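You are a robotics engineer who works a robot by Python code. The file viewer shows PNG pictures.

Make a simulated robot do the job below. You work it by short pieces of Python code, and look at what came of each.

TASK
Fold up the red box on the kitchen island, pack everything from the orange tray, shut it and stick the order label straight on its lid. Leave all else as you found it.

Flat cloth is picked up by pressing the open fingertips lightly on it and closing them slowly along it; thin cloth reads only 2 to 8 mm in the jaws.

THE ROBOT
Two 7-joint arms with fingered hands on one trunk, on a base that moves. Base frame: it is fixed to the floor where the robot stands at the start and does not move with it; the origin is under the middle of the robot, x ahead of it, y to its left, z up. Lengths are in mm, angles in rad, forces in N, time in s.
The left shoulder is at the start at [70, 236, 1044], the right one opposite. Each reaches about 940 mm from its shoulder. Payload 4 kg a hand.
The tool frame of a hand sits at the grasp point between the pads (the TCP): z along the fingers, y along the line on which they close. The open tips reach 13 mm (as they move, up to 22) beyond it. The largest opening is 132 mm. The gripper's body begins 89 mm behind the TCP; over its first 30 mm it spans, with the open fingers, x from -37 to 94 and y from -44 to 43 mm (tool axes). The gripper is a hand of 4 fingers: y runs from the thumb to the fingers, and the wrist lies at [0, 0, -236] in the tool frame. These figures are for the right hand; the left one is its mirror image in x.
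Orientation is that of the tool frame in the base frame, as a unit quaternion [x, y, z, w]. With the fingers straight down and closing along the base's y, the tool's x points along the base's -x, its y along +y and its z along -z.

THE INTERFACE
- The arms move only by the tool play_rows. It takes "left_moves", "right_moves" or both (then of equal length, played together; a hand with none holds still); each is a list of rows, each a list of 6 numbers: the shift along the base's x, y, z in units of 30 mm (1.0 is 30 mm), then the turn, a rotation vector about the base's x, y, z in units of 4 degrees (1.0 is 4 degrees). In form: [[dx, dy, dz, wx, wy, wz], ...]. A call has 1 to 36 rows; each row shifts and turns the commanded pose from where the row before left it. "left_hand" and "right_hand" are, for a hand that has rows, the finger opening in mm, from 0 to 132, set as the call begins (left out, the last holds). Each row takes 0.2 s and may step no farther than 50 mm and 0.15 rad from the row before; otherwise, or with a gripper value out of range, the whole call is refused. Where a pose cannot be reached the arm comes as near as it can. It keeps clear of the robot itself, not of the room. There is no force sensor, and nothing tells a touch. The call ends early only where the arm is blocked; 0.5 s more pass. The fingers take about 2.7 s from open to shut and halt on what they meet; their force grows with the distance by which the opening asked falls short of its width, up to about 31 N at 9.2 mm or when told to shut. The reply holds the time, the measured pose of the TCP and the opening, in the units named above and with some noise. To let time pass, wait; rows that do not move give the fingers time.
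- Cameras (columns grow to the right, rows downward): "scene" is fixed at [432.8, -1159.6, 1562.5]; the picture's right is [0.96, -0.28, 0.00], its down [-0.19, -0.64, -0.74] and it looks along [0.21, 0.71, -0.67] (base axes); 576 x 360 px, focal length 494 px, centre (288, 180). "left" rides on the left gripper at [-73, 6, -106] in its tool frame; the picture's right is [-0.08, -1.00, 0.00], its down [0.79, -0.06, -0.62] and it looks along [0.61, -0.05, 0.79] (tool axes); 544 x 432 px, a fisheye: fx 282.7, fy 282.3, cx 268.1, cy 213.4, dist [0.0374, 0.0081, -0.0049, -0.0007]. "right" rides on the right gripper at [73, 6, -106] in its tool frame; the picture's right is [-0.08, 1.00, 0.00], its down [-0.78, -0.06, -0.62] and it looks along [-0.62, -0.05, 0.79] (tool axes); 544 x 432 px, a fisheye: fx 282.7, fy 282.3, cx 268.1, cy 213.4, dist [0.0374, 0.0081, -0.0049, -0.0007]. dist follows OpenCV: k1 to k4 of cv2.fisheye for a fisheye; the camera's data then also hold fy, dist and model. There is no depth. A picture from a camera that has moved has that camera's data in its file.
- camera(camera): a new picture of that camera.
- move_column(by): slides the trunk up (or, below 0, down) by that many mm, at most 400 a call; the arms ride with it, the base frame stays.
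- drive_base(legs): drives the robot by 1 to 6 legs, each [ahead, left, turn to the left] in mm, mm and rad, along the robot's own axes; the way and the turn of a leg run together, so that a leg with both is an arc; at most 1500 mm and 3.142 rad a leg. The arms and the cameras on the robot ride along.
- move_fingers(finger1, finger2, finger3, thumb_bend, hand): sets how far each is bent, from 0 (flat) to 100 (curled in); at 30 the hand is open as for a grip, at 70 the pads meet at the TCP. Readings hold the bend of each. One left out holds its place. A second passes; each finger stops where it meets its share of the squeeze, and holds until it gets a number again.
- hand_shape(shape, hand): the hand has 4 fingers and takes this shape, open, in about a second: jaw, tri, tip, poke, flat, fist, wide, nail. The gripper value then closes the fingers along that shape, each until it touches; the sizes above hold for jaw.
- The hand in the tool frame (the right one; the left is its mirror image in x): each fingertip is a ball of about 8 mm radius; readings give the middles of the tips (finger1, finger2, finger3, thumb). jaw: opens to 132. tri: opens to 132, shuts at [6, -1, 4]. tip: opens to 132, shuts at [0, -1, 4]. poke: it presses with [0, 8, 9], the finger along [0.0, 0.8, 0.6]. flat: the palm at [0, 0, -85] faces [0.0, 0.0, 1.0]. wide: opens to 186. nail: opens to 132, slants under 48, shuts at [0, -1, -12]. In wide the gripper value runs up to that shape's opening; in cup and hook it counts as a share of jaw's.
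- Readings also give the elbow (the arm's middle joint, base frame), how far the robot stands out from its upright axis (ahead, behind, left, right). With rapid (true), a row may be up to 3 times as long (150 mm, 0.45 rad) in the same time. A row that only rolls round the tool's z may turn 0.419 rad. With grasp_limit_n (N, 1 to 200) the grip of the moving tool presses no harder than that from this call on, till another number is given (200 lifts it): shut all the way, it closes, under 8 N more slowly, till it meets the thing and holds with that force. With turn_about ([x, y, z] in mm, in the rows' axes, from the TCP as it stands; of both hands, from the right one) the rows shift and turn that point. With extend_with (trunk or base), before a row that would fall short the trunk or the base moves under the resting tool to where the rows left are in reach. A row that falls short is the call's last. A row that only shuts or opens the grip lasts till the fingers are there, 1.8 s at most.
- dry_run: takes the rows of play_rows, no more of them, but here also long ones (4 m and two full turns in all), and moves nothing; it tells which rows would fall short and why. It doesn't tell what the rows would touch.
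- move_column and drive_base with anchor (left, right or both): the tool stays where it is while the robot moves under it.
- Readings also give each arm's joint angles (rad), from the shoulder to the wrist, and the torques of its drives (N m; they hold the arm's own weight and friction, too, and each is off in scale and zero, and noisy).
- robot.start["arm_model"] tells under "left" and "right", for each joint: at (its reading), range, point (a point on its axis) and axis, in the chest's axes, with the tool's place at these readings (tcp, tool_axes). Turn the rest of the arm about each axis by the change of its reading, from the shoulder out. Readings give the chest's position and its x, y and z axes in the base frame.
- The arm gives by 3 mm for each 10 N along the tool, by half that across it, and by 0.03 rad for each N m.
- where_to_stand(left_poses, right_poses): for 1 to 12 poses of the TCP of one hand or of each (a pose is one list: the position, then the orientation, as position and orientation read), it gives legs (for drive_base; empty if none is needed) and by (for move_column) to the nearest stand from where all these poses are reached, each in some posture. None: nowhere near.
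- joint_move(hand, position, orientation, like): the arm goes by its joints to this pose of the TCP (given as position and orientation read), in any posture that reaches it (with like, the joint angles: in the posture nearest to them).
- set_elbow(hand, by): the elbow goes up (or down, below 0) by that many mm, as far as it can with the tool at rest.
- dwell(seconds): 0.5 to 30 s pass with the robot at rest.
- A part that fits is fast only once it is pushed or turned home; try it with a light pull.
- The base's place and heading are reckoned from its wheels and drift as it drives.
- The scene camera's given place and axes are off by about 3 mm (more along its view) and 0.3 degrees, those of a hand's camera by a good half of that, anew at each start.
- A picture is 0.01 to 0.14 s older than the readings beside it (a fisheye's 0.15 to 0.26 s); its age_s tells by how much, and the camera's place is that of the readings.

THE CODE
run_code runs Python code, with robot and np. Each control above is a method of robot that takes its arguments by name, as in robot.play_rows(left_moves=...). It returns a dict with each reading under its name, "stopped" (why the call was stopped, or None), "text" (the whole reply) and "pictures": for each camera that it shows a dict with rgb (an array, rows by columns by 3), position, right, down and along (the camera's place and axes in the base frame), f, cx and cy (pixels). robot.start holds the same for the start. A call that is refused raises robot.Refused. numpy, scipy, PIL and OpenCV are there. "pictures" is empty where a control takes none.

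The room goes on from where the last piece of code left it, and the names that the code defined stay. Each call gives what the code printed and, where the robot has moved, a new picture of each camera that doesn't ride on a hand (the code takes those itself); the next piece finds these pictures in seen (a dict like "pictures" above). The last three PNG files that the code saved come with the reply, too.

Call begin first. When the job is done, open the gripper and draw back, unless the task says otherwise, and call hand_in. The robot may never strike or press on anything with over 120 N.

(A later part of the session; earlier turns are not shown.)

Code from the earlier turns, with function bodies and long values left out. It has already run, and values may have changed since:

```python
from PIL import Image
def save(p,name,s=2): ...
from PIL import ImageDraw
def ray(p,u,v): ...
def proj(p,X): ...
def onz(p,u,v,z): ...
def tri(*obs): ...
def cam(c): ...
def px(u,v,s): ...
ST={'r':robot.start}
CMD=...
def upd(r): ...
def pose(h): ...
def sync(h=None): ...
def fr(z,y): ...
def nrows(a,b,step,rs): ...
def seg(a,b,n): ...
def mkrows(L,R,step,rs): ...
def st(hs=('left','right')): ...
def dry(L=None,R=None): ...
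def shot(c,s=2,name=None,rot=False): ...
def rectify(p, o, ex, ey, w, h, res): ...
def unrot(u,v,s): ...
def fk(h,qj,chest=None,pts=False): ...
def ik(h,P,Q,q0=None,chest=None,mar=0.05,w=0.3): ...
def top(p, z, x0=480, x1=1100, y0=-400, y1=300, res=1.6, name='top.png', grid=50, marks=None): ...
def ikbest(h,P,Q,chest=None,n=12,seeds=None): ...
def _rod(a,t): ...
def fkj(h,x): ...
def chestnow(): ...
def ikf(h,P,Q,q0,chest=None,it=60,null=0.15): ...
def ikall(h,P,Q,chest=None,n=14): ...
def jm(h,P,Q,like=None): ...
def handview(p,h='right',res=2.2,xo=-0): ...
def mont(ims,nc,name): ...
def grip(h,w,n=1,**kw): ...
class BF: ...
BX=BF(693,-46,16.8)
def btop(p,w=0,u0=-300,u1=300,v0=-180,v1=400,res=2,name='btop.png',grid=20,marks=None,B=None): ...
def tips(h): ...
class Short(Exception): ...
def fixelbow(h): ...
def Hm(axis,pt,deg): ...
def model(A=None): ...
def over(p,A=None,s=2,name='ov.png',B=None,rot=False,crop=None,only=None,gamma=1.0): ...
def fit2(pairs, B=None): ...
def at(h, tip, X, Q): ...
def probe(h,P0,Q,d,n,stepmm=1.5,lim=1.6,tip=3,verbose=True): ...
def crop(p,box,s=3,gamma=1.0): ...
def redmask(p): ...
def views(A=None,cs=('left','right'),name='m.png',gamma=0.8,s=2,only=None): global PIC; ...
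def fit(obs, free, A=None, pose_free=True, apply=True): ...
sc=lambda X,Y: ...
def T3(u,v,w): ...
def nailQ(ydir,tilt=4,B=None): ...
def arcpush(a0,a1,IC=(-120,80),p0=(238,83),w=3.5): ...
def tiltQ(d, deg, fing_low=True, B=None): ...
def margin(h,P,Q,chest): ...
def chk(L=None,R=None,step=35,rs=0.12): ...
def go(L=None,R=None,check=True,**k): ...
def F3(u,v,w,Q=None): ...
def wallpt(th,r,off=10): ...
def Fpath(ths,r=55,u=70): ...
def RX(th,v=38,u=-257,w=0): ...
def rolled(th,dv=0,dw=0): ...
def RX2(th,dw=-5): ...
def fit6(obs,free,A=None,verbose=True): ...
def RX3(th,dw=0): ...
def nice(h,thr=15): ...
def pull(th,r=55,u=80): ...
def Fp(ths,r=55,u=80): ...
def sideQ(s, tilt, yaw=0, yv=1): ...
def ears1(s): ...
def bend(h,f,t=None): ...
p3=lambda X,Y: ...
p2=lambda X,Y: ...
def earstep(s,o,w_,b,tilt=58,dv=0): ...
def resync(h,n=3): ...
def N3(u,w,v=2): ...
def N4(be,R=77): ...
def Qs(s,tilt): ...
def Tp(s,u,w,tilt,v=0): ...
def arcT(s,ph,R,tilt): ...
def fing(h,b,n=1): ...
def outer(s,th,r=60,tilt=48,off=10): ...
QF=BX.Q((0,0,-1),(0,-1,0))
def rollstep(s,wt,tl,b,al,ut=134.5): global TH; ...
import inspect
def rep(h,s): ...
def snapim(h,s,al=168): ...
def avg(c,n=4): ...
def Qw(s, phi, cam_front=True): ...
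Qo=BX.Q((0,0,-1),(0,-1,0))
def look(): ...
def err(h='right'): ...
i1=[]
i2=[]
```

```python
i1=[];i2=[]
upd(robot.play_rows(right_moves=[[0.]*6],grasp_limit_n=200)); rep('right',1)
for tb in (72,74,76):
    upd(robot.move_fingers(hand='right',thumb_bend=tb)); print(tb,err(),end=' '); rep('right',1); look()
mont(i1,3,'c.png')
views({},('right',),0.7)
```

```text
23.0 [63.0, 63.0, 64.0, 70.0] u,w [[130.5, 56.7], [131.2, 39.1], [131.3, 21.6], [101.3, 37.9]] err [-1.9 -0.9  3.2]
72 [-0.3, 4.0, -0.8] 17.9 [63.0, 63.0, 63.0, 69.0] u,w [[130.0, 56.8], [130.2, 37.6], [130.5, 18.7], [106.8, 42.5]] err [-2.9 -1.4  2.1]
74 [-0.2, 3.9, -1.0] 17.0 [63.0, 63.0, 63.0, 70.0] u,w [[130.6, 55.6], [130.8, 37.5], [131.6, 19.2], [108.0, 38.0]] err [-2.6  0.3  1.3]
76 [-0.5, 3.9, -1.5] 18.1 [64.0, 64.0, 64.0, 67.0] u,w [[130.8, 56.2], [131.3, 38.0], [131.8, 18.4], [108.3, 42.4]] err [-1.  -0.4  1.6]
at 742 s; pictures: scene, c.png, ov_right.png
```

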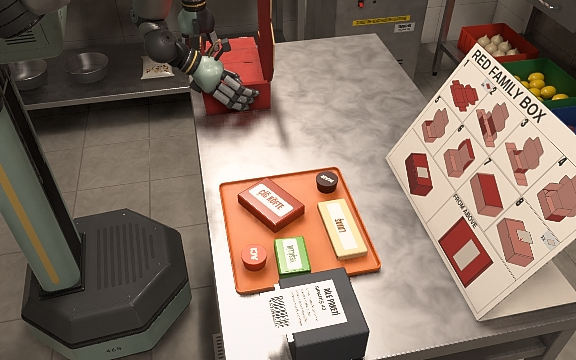

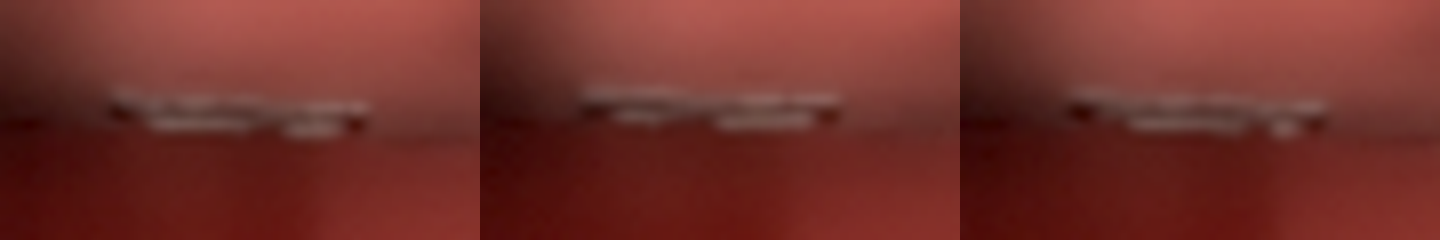

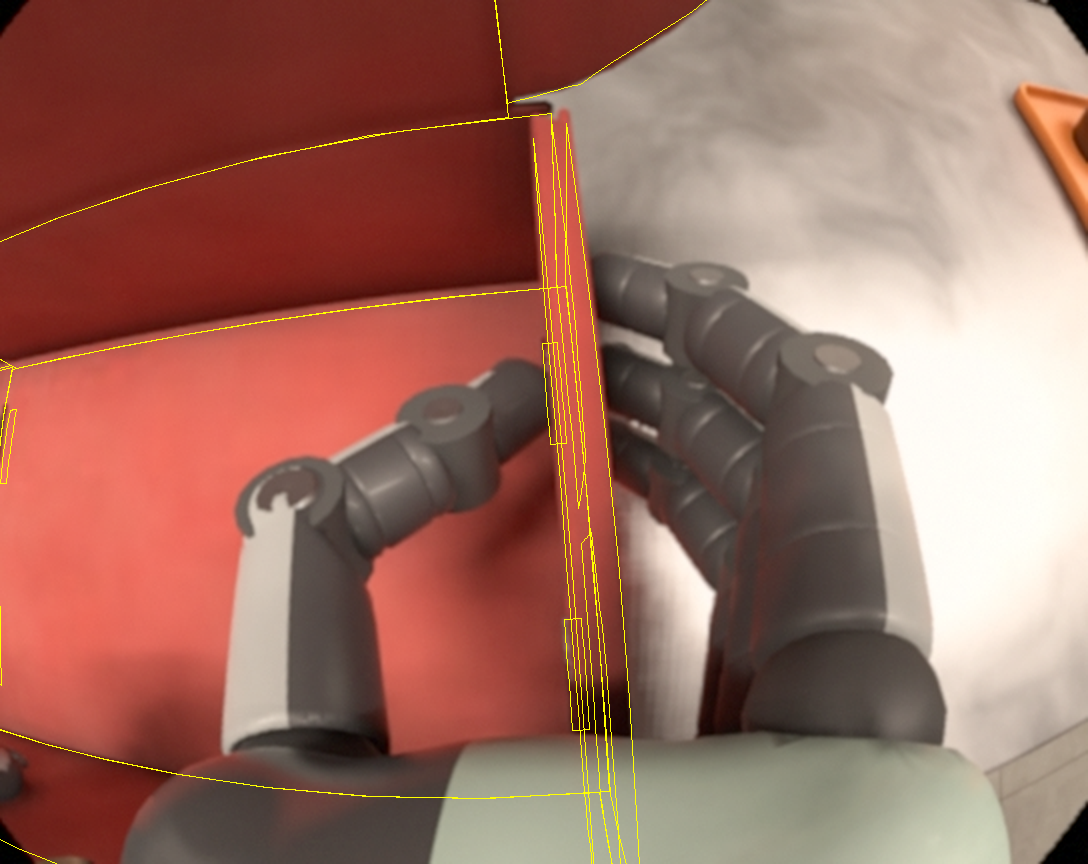

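```python
i1=[];i2=[]
for tb in (70,68,65,60):
    upd(robot.move_fingers(hand='right',thumb_bend=tb)); print(tb,err(),end=' '); rep('right',1); look()
mont(i1,2,'c.png')
views({},('right',),0.7)
```

```text
70 [-0.4, 3.9, -1.1] 26.6 [63.0, 64.0, 63.0, 67.0] u,w [[132.6, 56.9], [132.3, 38.5], [131.8, 18.4], [98.0, 38.2]] err [-1.  -0.8  1.6]
68 [-0.3, 3.7, -1.0] 25.5 [63.0, 63.0, 63.0, 67.0] u,w [[133.3, 56.2], [132.0, 37.2], [131.9, 19.5], [98.0, 38.6]] err [-1.4 -0.7  1.5]
65 [-0.4, 4.0, -1.4] 28.2 [64.0, 65.0, 64.0, 64.0] u,w [[131.8, 56.0], [131.4, 37.3], [131.6, 19.4], [95.8, 38.3]] err [ 0.2 -0.2  1.7]
60 [-0.3, 4.0, -1.2] 34.2 [64.0, 64.0, 64.0, 60.0] u,w [[131.9, 54.6], [131.6, 37.4], [132.0, 18.2], [87.0, 38.3]] err [ 0.4 -0.2  1.8]
at 747 s; pictures: scene, c.png, ov_right.png
```

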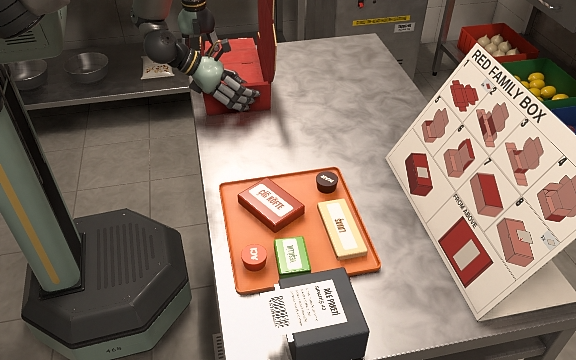

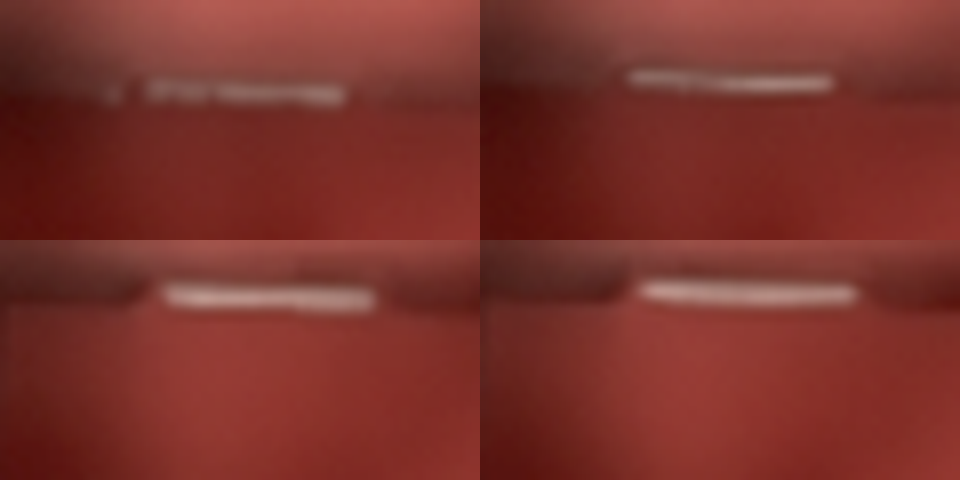

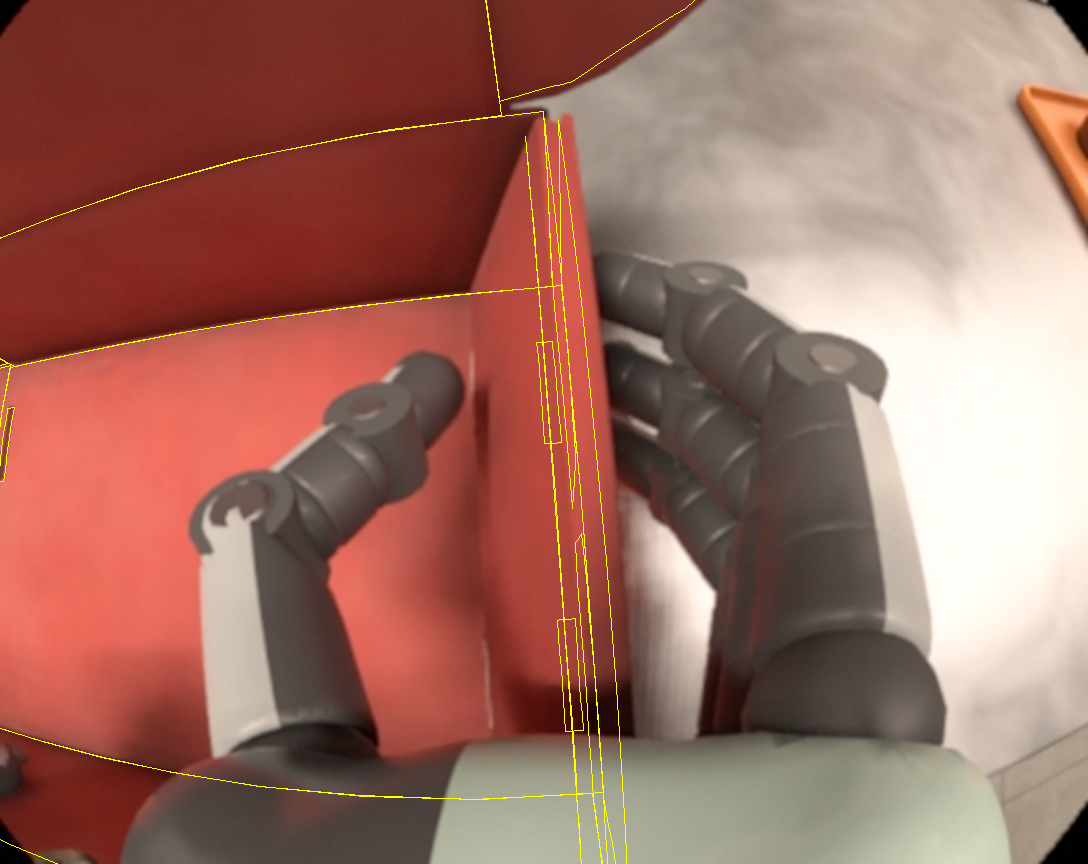

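```python
go(R=(BX.P(114,30,39),Qw(1,44,False)),step=2,rs=0.04,quiet=True)
go(R=(BX.P(110,30,55),Qw(1,42,False)),step=3,rh=70,quiet=True)
go(R=(BX.P(110,30,115),Qw(1,40,False)),step=12,quiet=True)
go(R=[(BX.P(150,-30,135),Qw(1,0,False)),(BX.P(150,-30,135),Qo),(BX.P(150,-30,135),Qw(1,0))],step=20,quiet=True)
nice('right')
go(R=[(BX.P(108,-5,120),Qw(1,0))],step=20,quiet=True)
views({'R2':60,'R3':80},('right','left'),0.7)
```

```text
elbow right 19 [2.31, 0.65, -2.2, 2.17, -1.14, 0.37, 1.55]
at 761 s; pictures: scene, ov_right.png, ov_left.png
```

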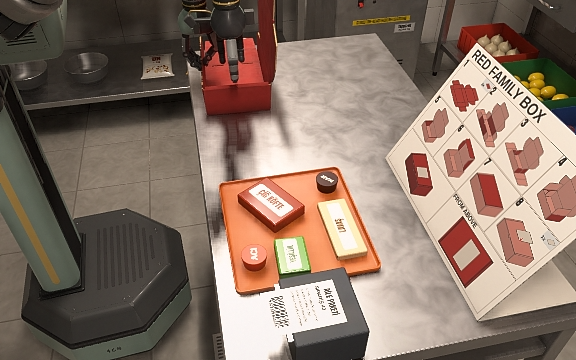

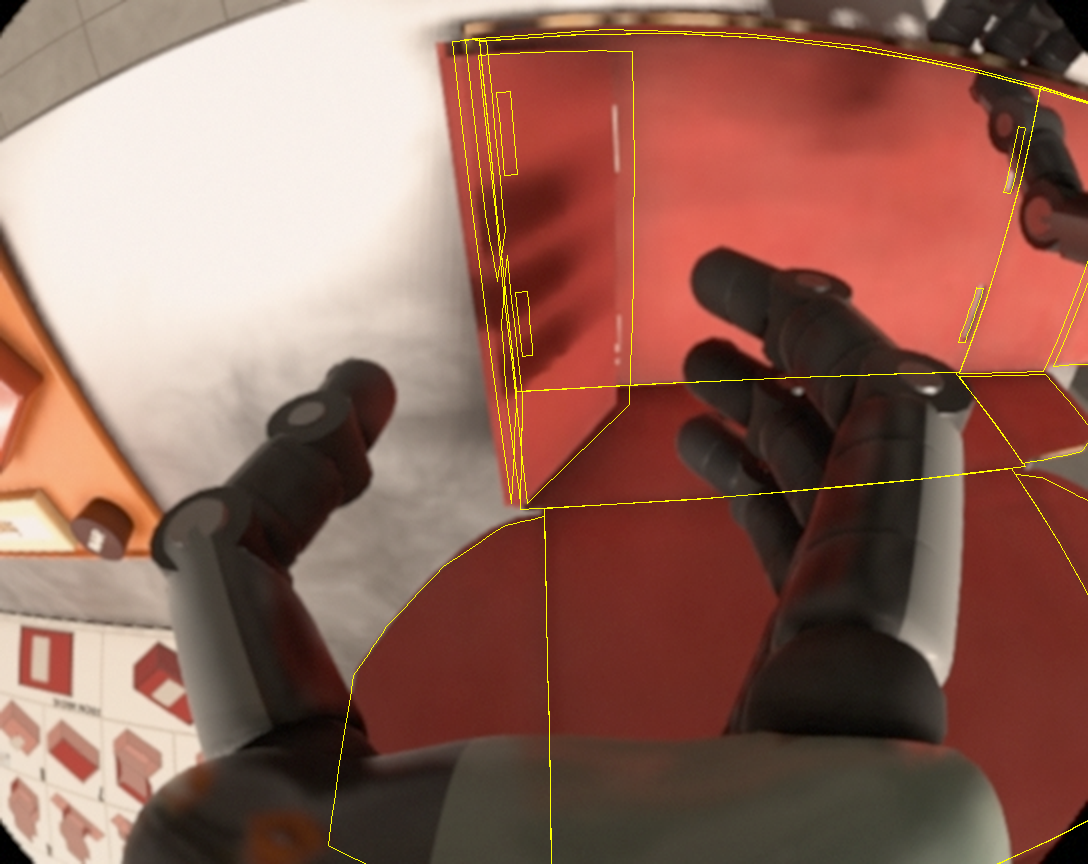

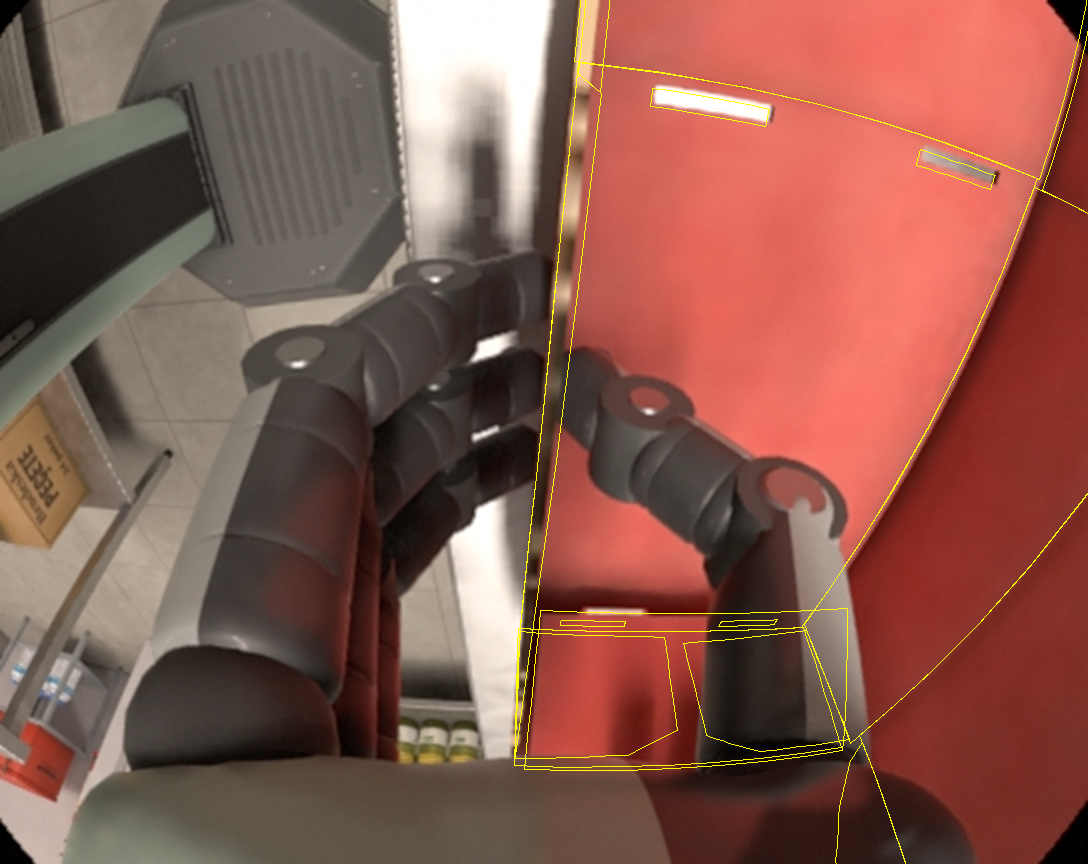

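```python
go(R=[(BX.P(110,0,50),Qw(1,0))],step=12,quiet=True)
go(R=[(BX.P(110,0,44),Qw(1,30))],step=6,quiet=True); rep('right',1)
pa=avg('right');print(BX.inv(pa['position']))
go(R=(BX.P(116,0,40),Qw(1,30)),step=1,rh=26,quiet=True)
go(R=(BX.P(120.5,0,38),Qw(1,30)),step=1,rh=0,quiet=True,grasp_limit_n=10);grip('right',0,5); rep('right',1)
pb=avg('right');print(BX.inv(pb['position']))
def prof(p,name,v=-76,res=16):
    a=rectify(p,BX.P(100,v,90),BX.u,np.array([0,0,-1.]),36,34,res)
    im=Image.fromarray((255*(a/255.)**0.55).astype(np.uint8));d=ImageDraw.Draw(im)
    for u in range(100,137,5):
        d.text(((u-100)*res,2),str(u),fill=(0,255,255))
        for w in range(60,91,5):
            X,Y=(u-100)*res,(90-w)*res;d.ellipse([X-1,Y-1,X+1,Y+1],fill=(0,255,255))
            if u==100:d.text((2,Y),str(w),fill=(0,255,255))
    return im
mont([prof(pa,0),prof(pb,0)],2,'c.png')
over(pb,{},2,'ov_right.png',only=['R','R3'],gamma=0.7)
```

```text
68.7 [49.0, 49.0, 49.0, 49.0] u,w [[67.1, 26.0], [67.5, 38.4], [67.2, 50.3], [154.0, 40.4]] err [ 0.3  1.2 -1.7]
[ 106.3 -118.5   96.5]
12.7 [67.0, 68.0, 68.0, 67.0] u,w [[106.1, 22.1], [108.3, 31.9], [108.1, 44.3], [131.5, 34.7]] err [-0.4  1.  -1.7]
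[ 115.6 -117.8   91. ]
at 770 s; pictures: scene, c.png, ov_right.png
```

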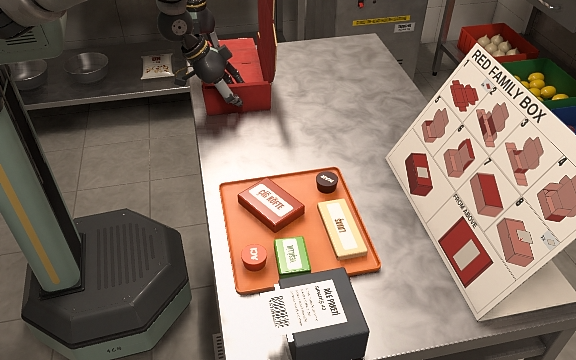

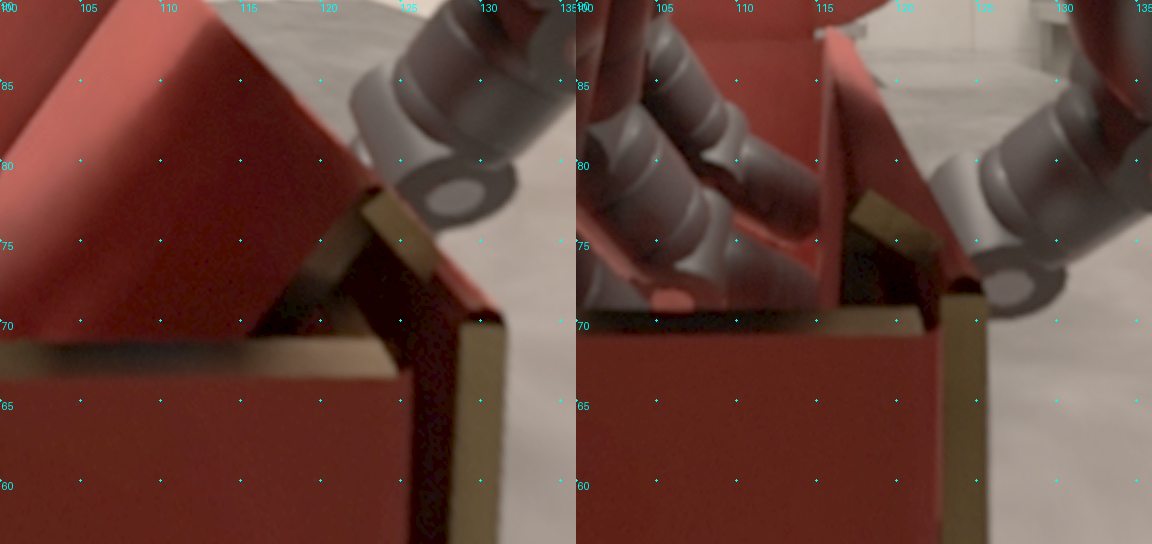

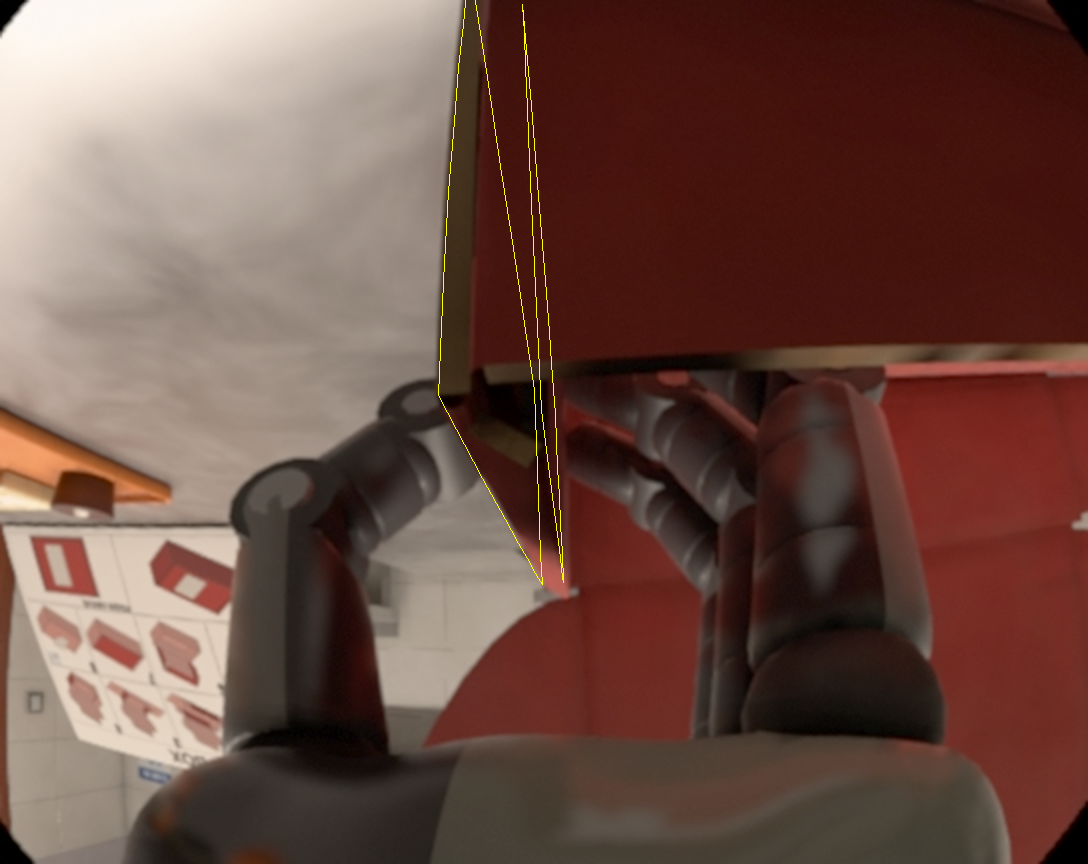

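```python
print(BX.inv(CMD['left'][0]))
go(L=(BX.P(-55,-84,52),QF),step=3,quiet=True)
grip('left',40,5)
go(L=(BX.P(-55,-84,120),QF),step=12,quiet=True)
pb2=avg('right')
go(L=[(BX.P(-215,-40,120),QF)],step=25,lh=132,quiet=True)
go(L=[(BX.P(-215,-40,30),QF)],step=15)
pl=avg('left',6)
btop(pl,0,-300,-100,-100,40,6,'btop.png',grid=10)
mont([prof(pb,0),prof(pb2,0)],2,'c.png')
```

```text
[-53.5 -84.   46.5]
left pos [608.5 211.1 892.3] err [1.1 0.9 0.3] rerr [ 0.2  0.3 -0. ] z [-0.01, 0.0, -1.0] y [-0.99, 0.14, 0.01] w 131.9 jaw q [2.01, 0.54, -2.21, 1.95, -1.07, 0.2, -0.37]
at 780 s; pictures: scene, btop.png, c.png
```

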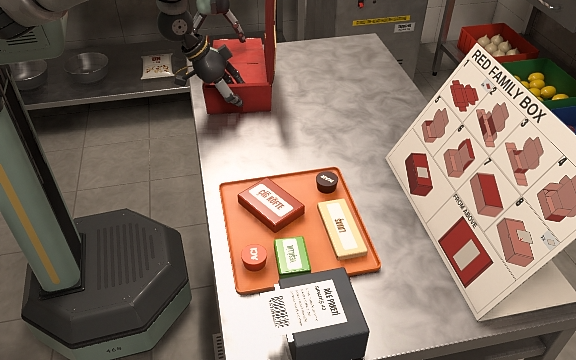

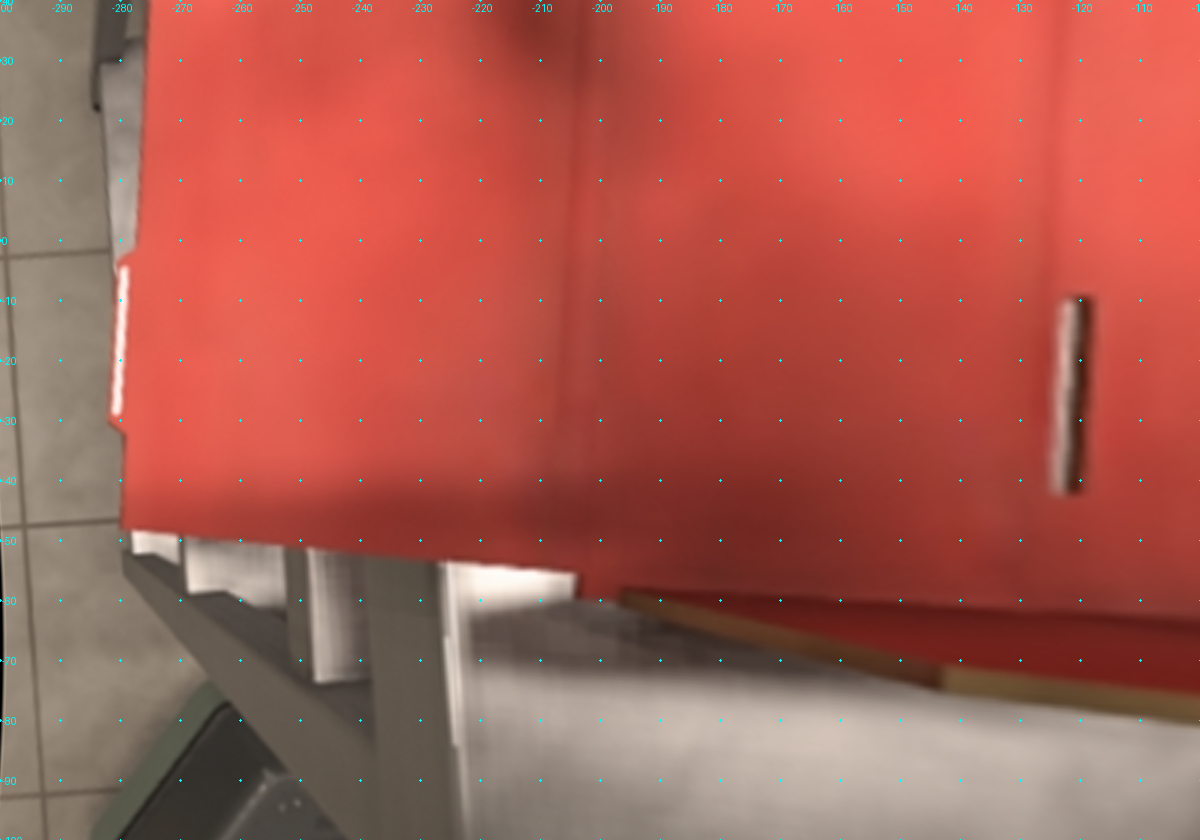

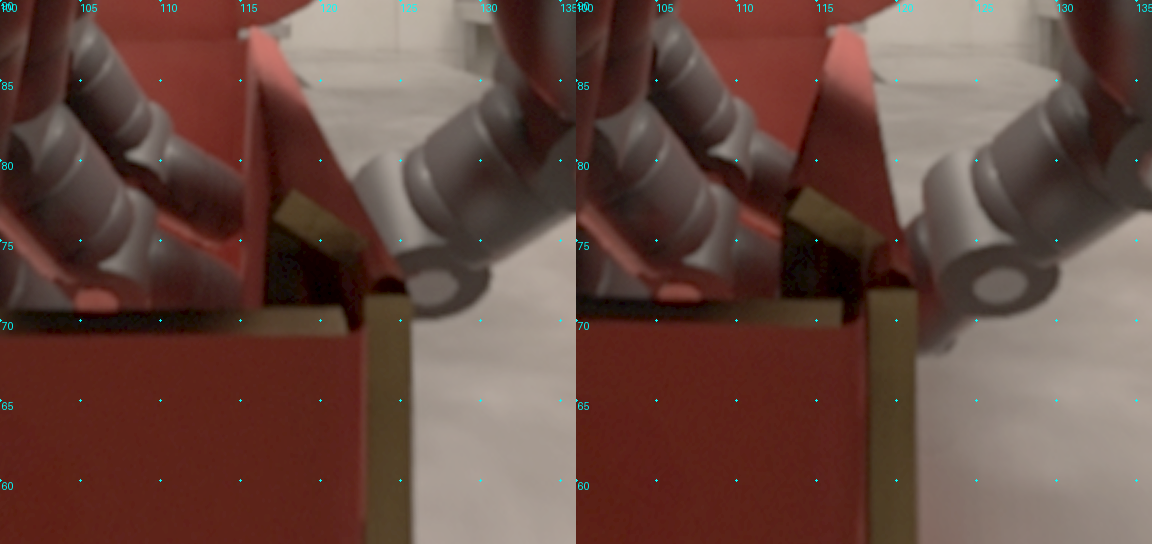

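```python
go(L=[(BX.P(-215,-30,120),QF),(BX.P(-75,0,110),QF)],step=25,lh=100,quiet=True)
pl=avg('left',4)
btop(pl,0,-170,150,-110,120,4,'btop.png',grid=10)
over(pl,{},2,'ov_left.png',gamma=0.7)
```

```text
at 783 s; pictures: scene, btop.png, ov_left.png
```

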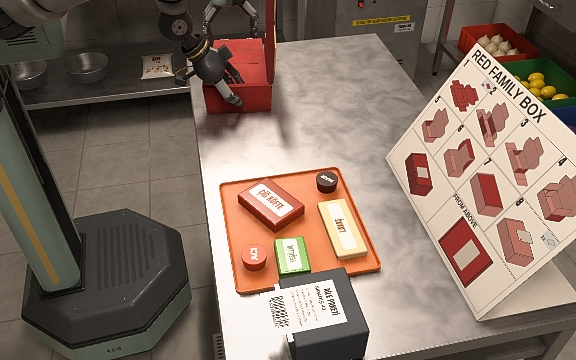

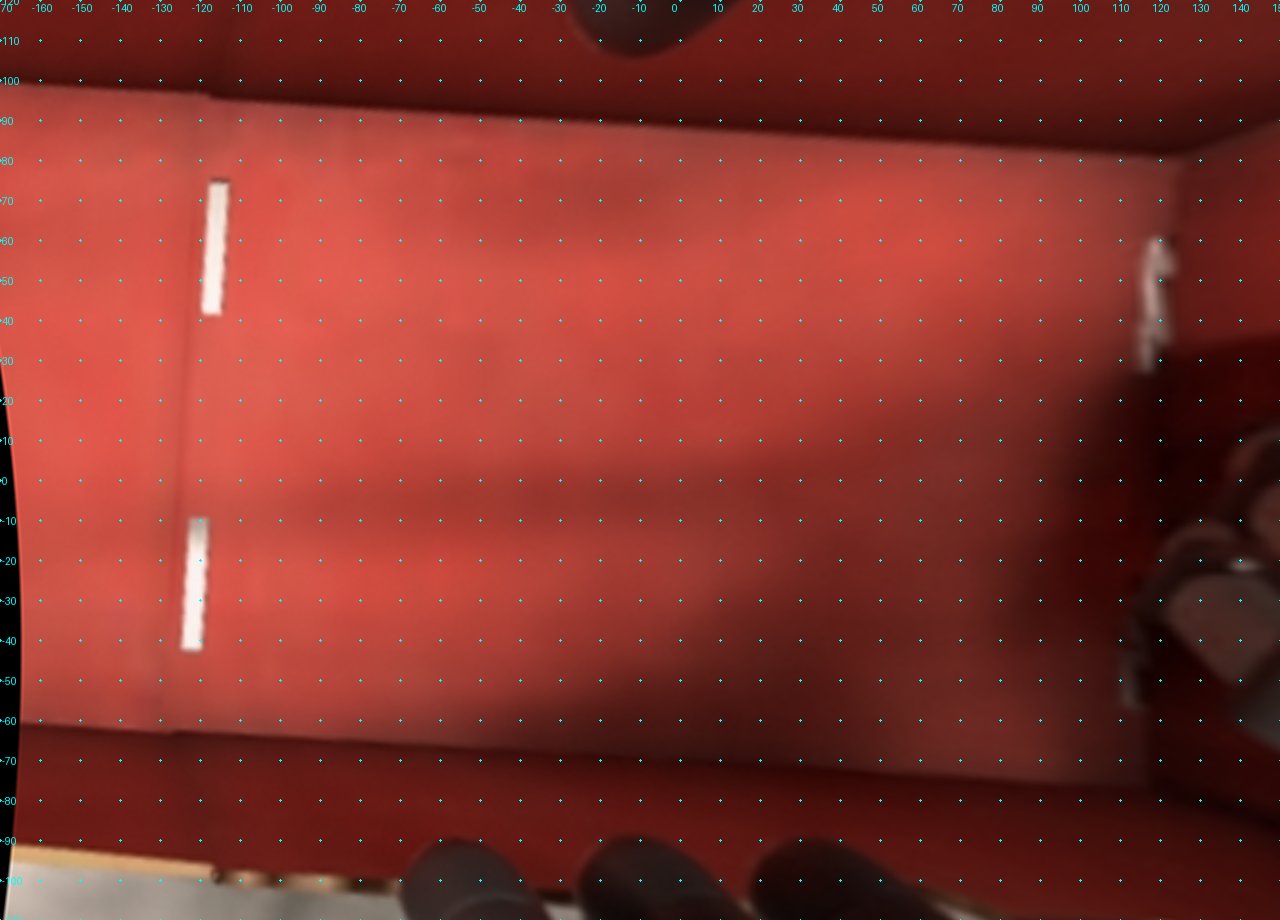

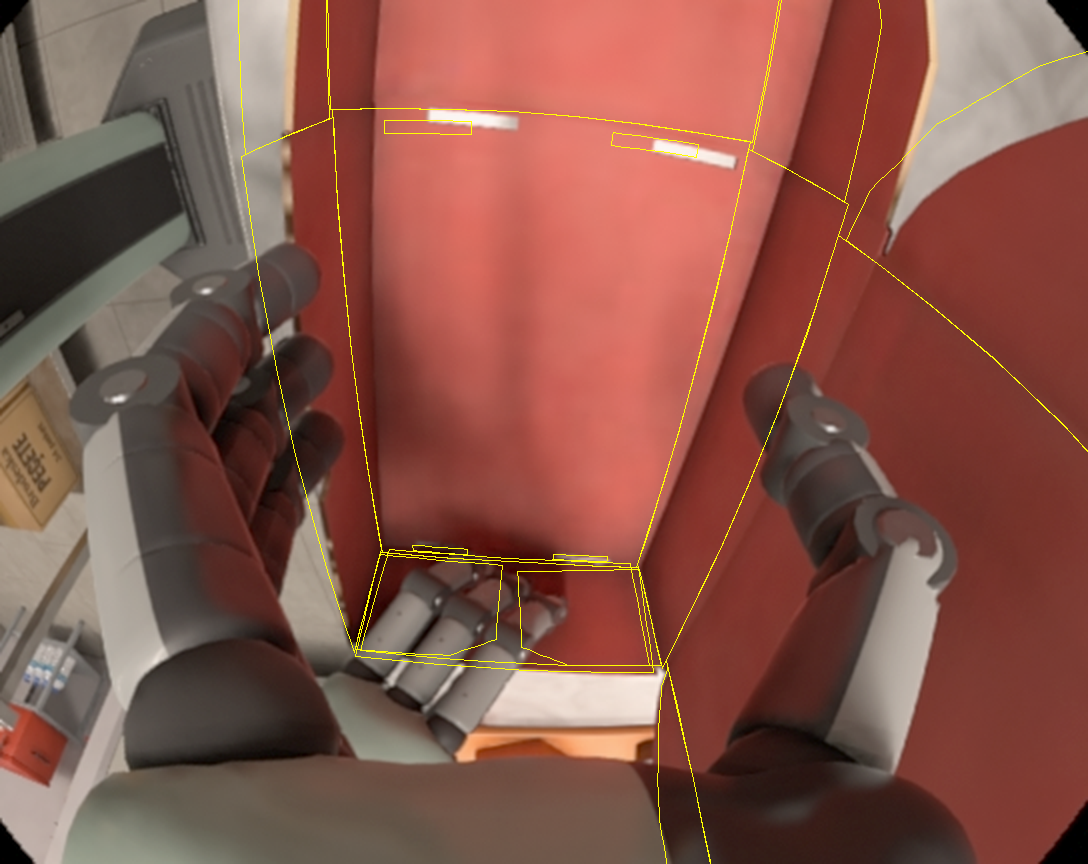

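```python
def rebase(u,v,ddeg):
    o=BX.P(u,v,0);BX.set(o[0],o[1],BX.deg+ddeg);print('BX',np.round(BX.o,1),round(BX.deg,1))
rebase(-1.5,9,-3.5)
QF=BX.Q((0,0,-1),(0,-1,0))
go(L=[(BX.P(-40,0,100),QF),(BX.P(-40,0,22),QF)],step=15,quiet=True)
go(L=[(BX.P(-40,0,6),QF)],step=3)
print(BX.inv(tips('left')))
go(R=(BX.P(121,0,40),Qw(1,15)),step=2,rs=0.05,rh=30,quiet=True,grasp_limit_n=200)
go(R=(BX.P(110,0,46),Qw(1,0)),step=2,rs=0.05,rh=70,quiet=True)
go(R=(BX.P(110,0,115),Qw(1,0)),step=12,quiet=True)
views({'R2':45,'R3':98},('left','right'),0.7)
```

```text
BX [626.8  -8.  862. ] -11.4
left pos [637.3  31.  875.8] err [ 2.7 -0.3  7.8] rerr [ 0.2  0.1 -0.2] z [-0.0, 0.0, -1.0] y [-0.98, 0.2, 0.0] w 99.1 jaw q [1.89, 0.06, -2.11, 1.58, -1.05, 0.31, -0.26]
[[-63.8 -55.9   8.8]
 [-39.9 -55.    9.6]
 [-17.8 -57.    8.9]
 [-39.9  61.4   9.8]]
at 792 s; pictures: scene, ov_left.png, ov_right.png
```

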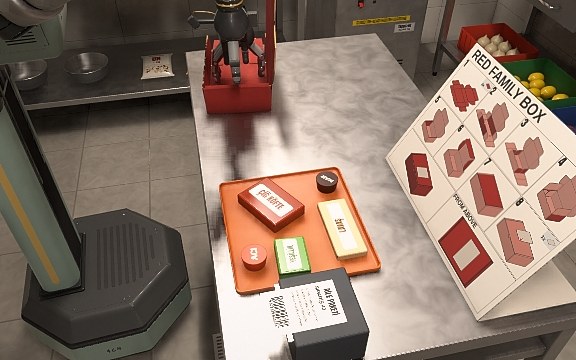

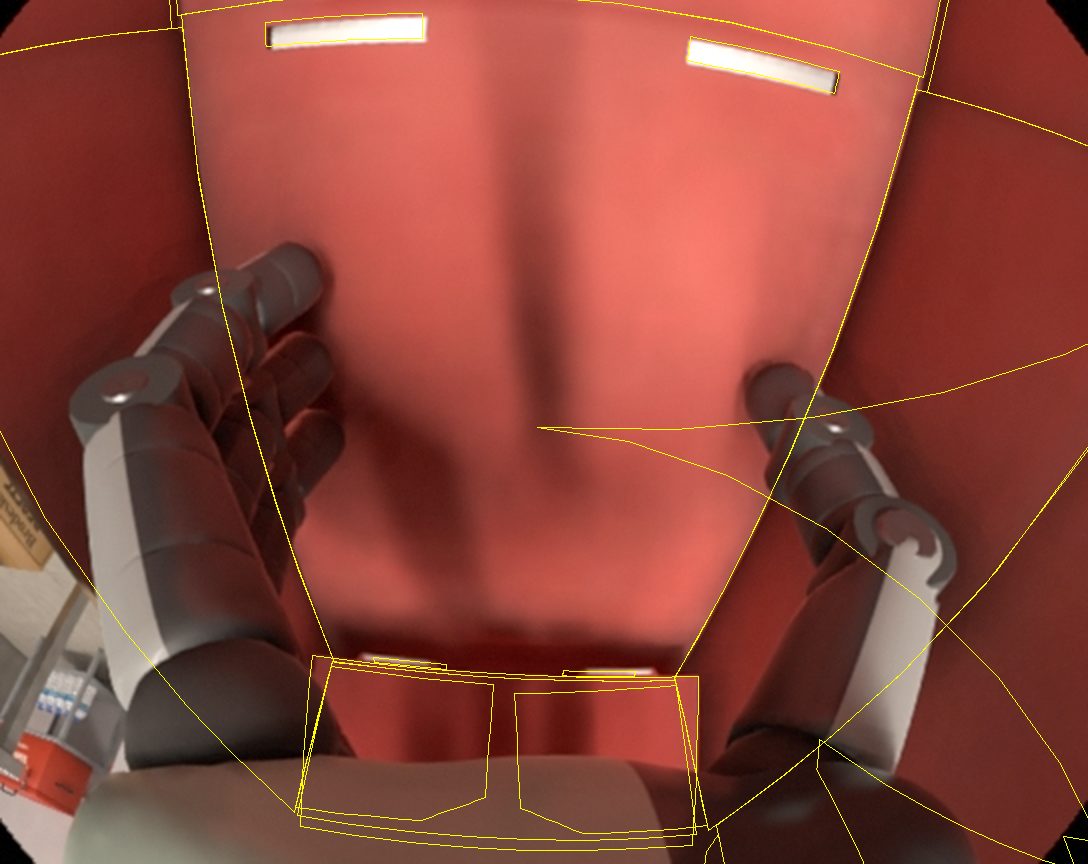

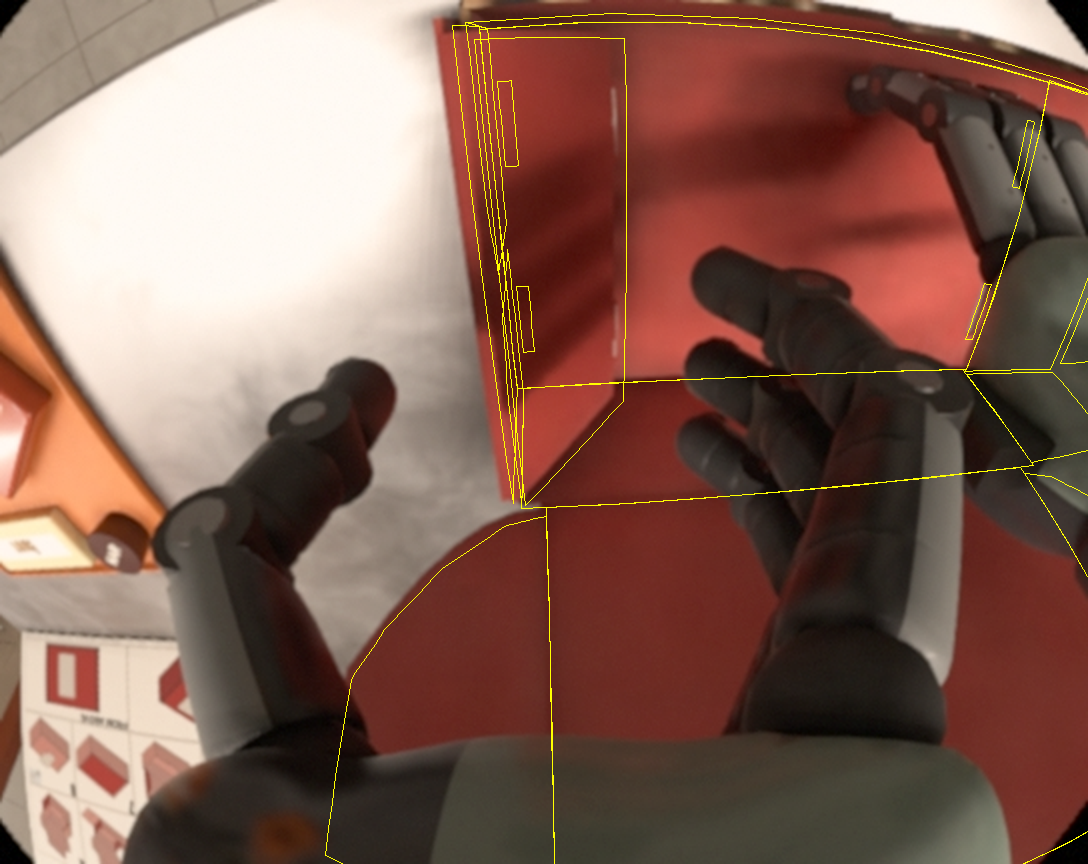

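```python
go(R=(BX.P(150,0,118),Qs(1,12)),step=12,quiet=True)
bend('right',55,45)
FT=np.array(ST['r']['right_fingertips'][:3]).mean(0)*[0,1,1];print(FT)
def pressat(u,w,tilt=12,v=0,s=1):
    h='right' if s>0 else 'left';Q=Qs(s,tilt)
    go(**{h[0].upper():(at(h,FT,BX.P(s*u,v,w),Q),Q)},step=3,quiet=True)
    print((u,w),err(h),end=' ');rep(h,s)
i1=[];i2=[]
def look():
    i1.append(crop(avg('left',2),(150,300,370,385),3,0.7)); i2.append(crop(avg('right',2),(150,0,450,330),1,0.7))
pressat(122,96)
for u,w in ((122,90),(121.5,86),(120.5,82),(119.5,78),(119,75)):
    pressat(u,w);look()
mont(i1,2,'c.png');mont(i2,5,'d.png')
```

```text
[ 0.  32.8  4.5]
(122, 96) [0.0, -1.0, 0.1] 72.1 [55.0, 55.0, 55.0, 46.0] u,w [[121.9, 93.7], [121.5, 94.1], [122.0, 93.9], [203.9, 76.7]] err [-0.2  1.6 -2.2]
(122, 90) [0.0, -1.0, 0.1] 72.1 [55.0, 55.0, 55.0, 46.0] u,w [[122.5, 88.3], [122.1, 88.7], [122.6, 88.5], [204.4, 71.3]] err [ 0.4  1.2 -1.6]
(121.5, 86) [0.1, -1.2, 0.0] 71.7 [55.0, 55.0, 55.0, 46.0] u,w [[121.9, 84.5], [121.5, 85.0], [122.1, 84.8], [203.8, 67.4]] err [ 0.3  1.6 -1.4]
(120.5, 82) [0.5, -1.2, 0.2] 72.1 [55.0, 55.0, 55.0, 46.0] u,w [[120.3, 83.8], [119.9, 84.2], [120.4, 84.0], [202.1, 66.1]] err [-0.3  1.7  1.6]
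(119.5, 78) [0.8, -1.3, 0.0] 72.6 [54.0, 54.0, 55.0, 46.0] u,w [[117.6, 81.0], [117.1, 80.9], [116.8, 80.8], [200.2, 62.8]] err [-1.2  1.1  2.6]
(119, 75) [0.9, -1.7, 0.2] 71.4 [55.0, 55.0, 55.0, 46.0] u,w [[116.1, 80.5], [117.6, 81.8], [117.1, 80.7], [198.7, 63.0]] err [-2.1  1.7  5.9]
at 803 s; pictures: scene, c.png, d.png
```

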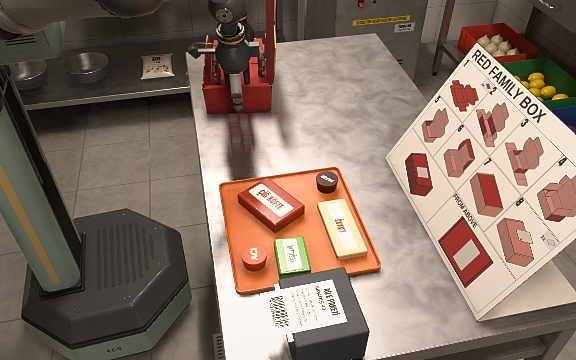

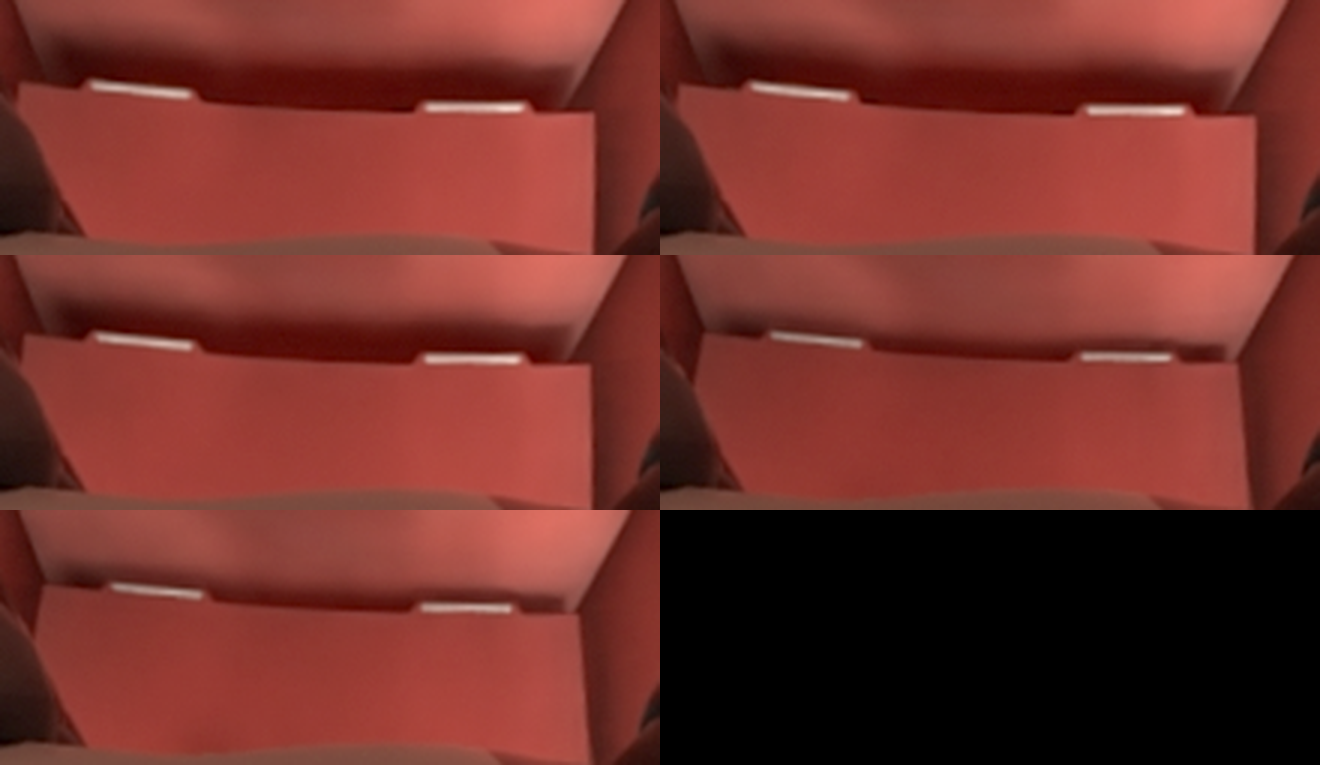

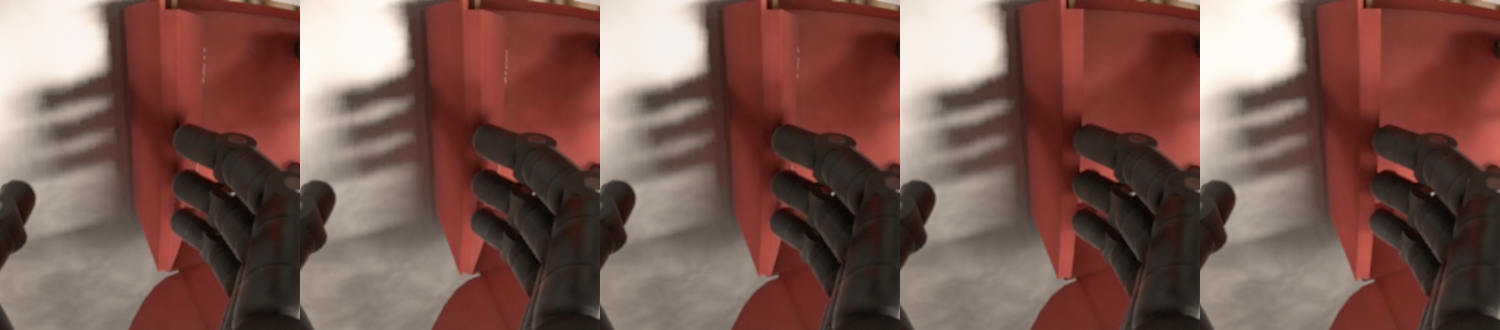

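```python
pl=avg('left',6);pr=avg('right',4)
def corners(p,a,b,W=146):
    # two points at equal u,w, W apart in v
    c=BX.inv(p['position']);ra=BX.M.T@ray(p,*a).ravel();rb=BX.M.T@ray(p,*b).ravel()
    out=[]
    for r in(ra,rb): out.append(r/r[0])
    t=W/abs(out[0][1]-out[1][1]);return c+t*out[0],c+t*out[1]
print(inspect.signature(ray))
crop(pl,(150,300,370,385),6,0.6).save('c.png')
over(pr,{'R2':85,'R3':80},2,'ov_right.png',only=['R','R3'],gamma=0.7)
```

```text
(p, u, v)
at 803 s; pictures: c.png, ov_right.png
```

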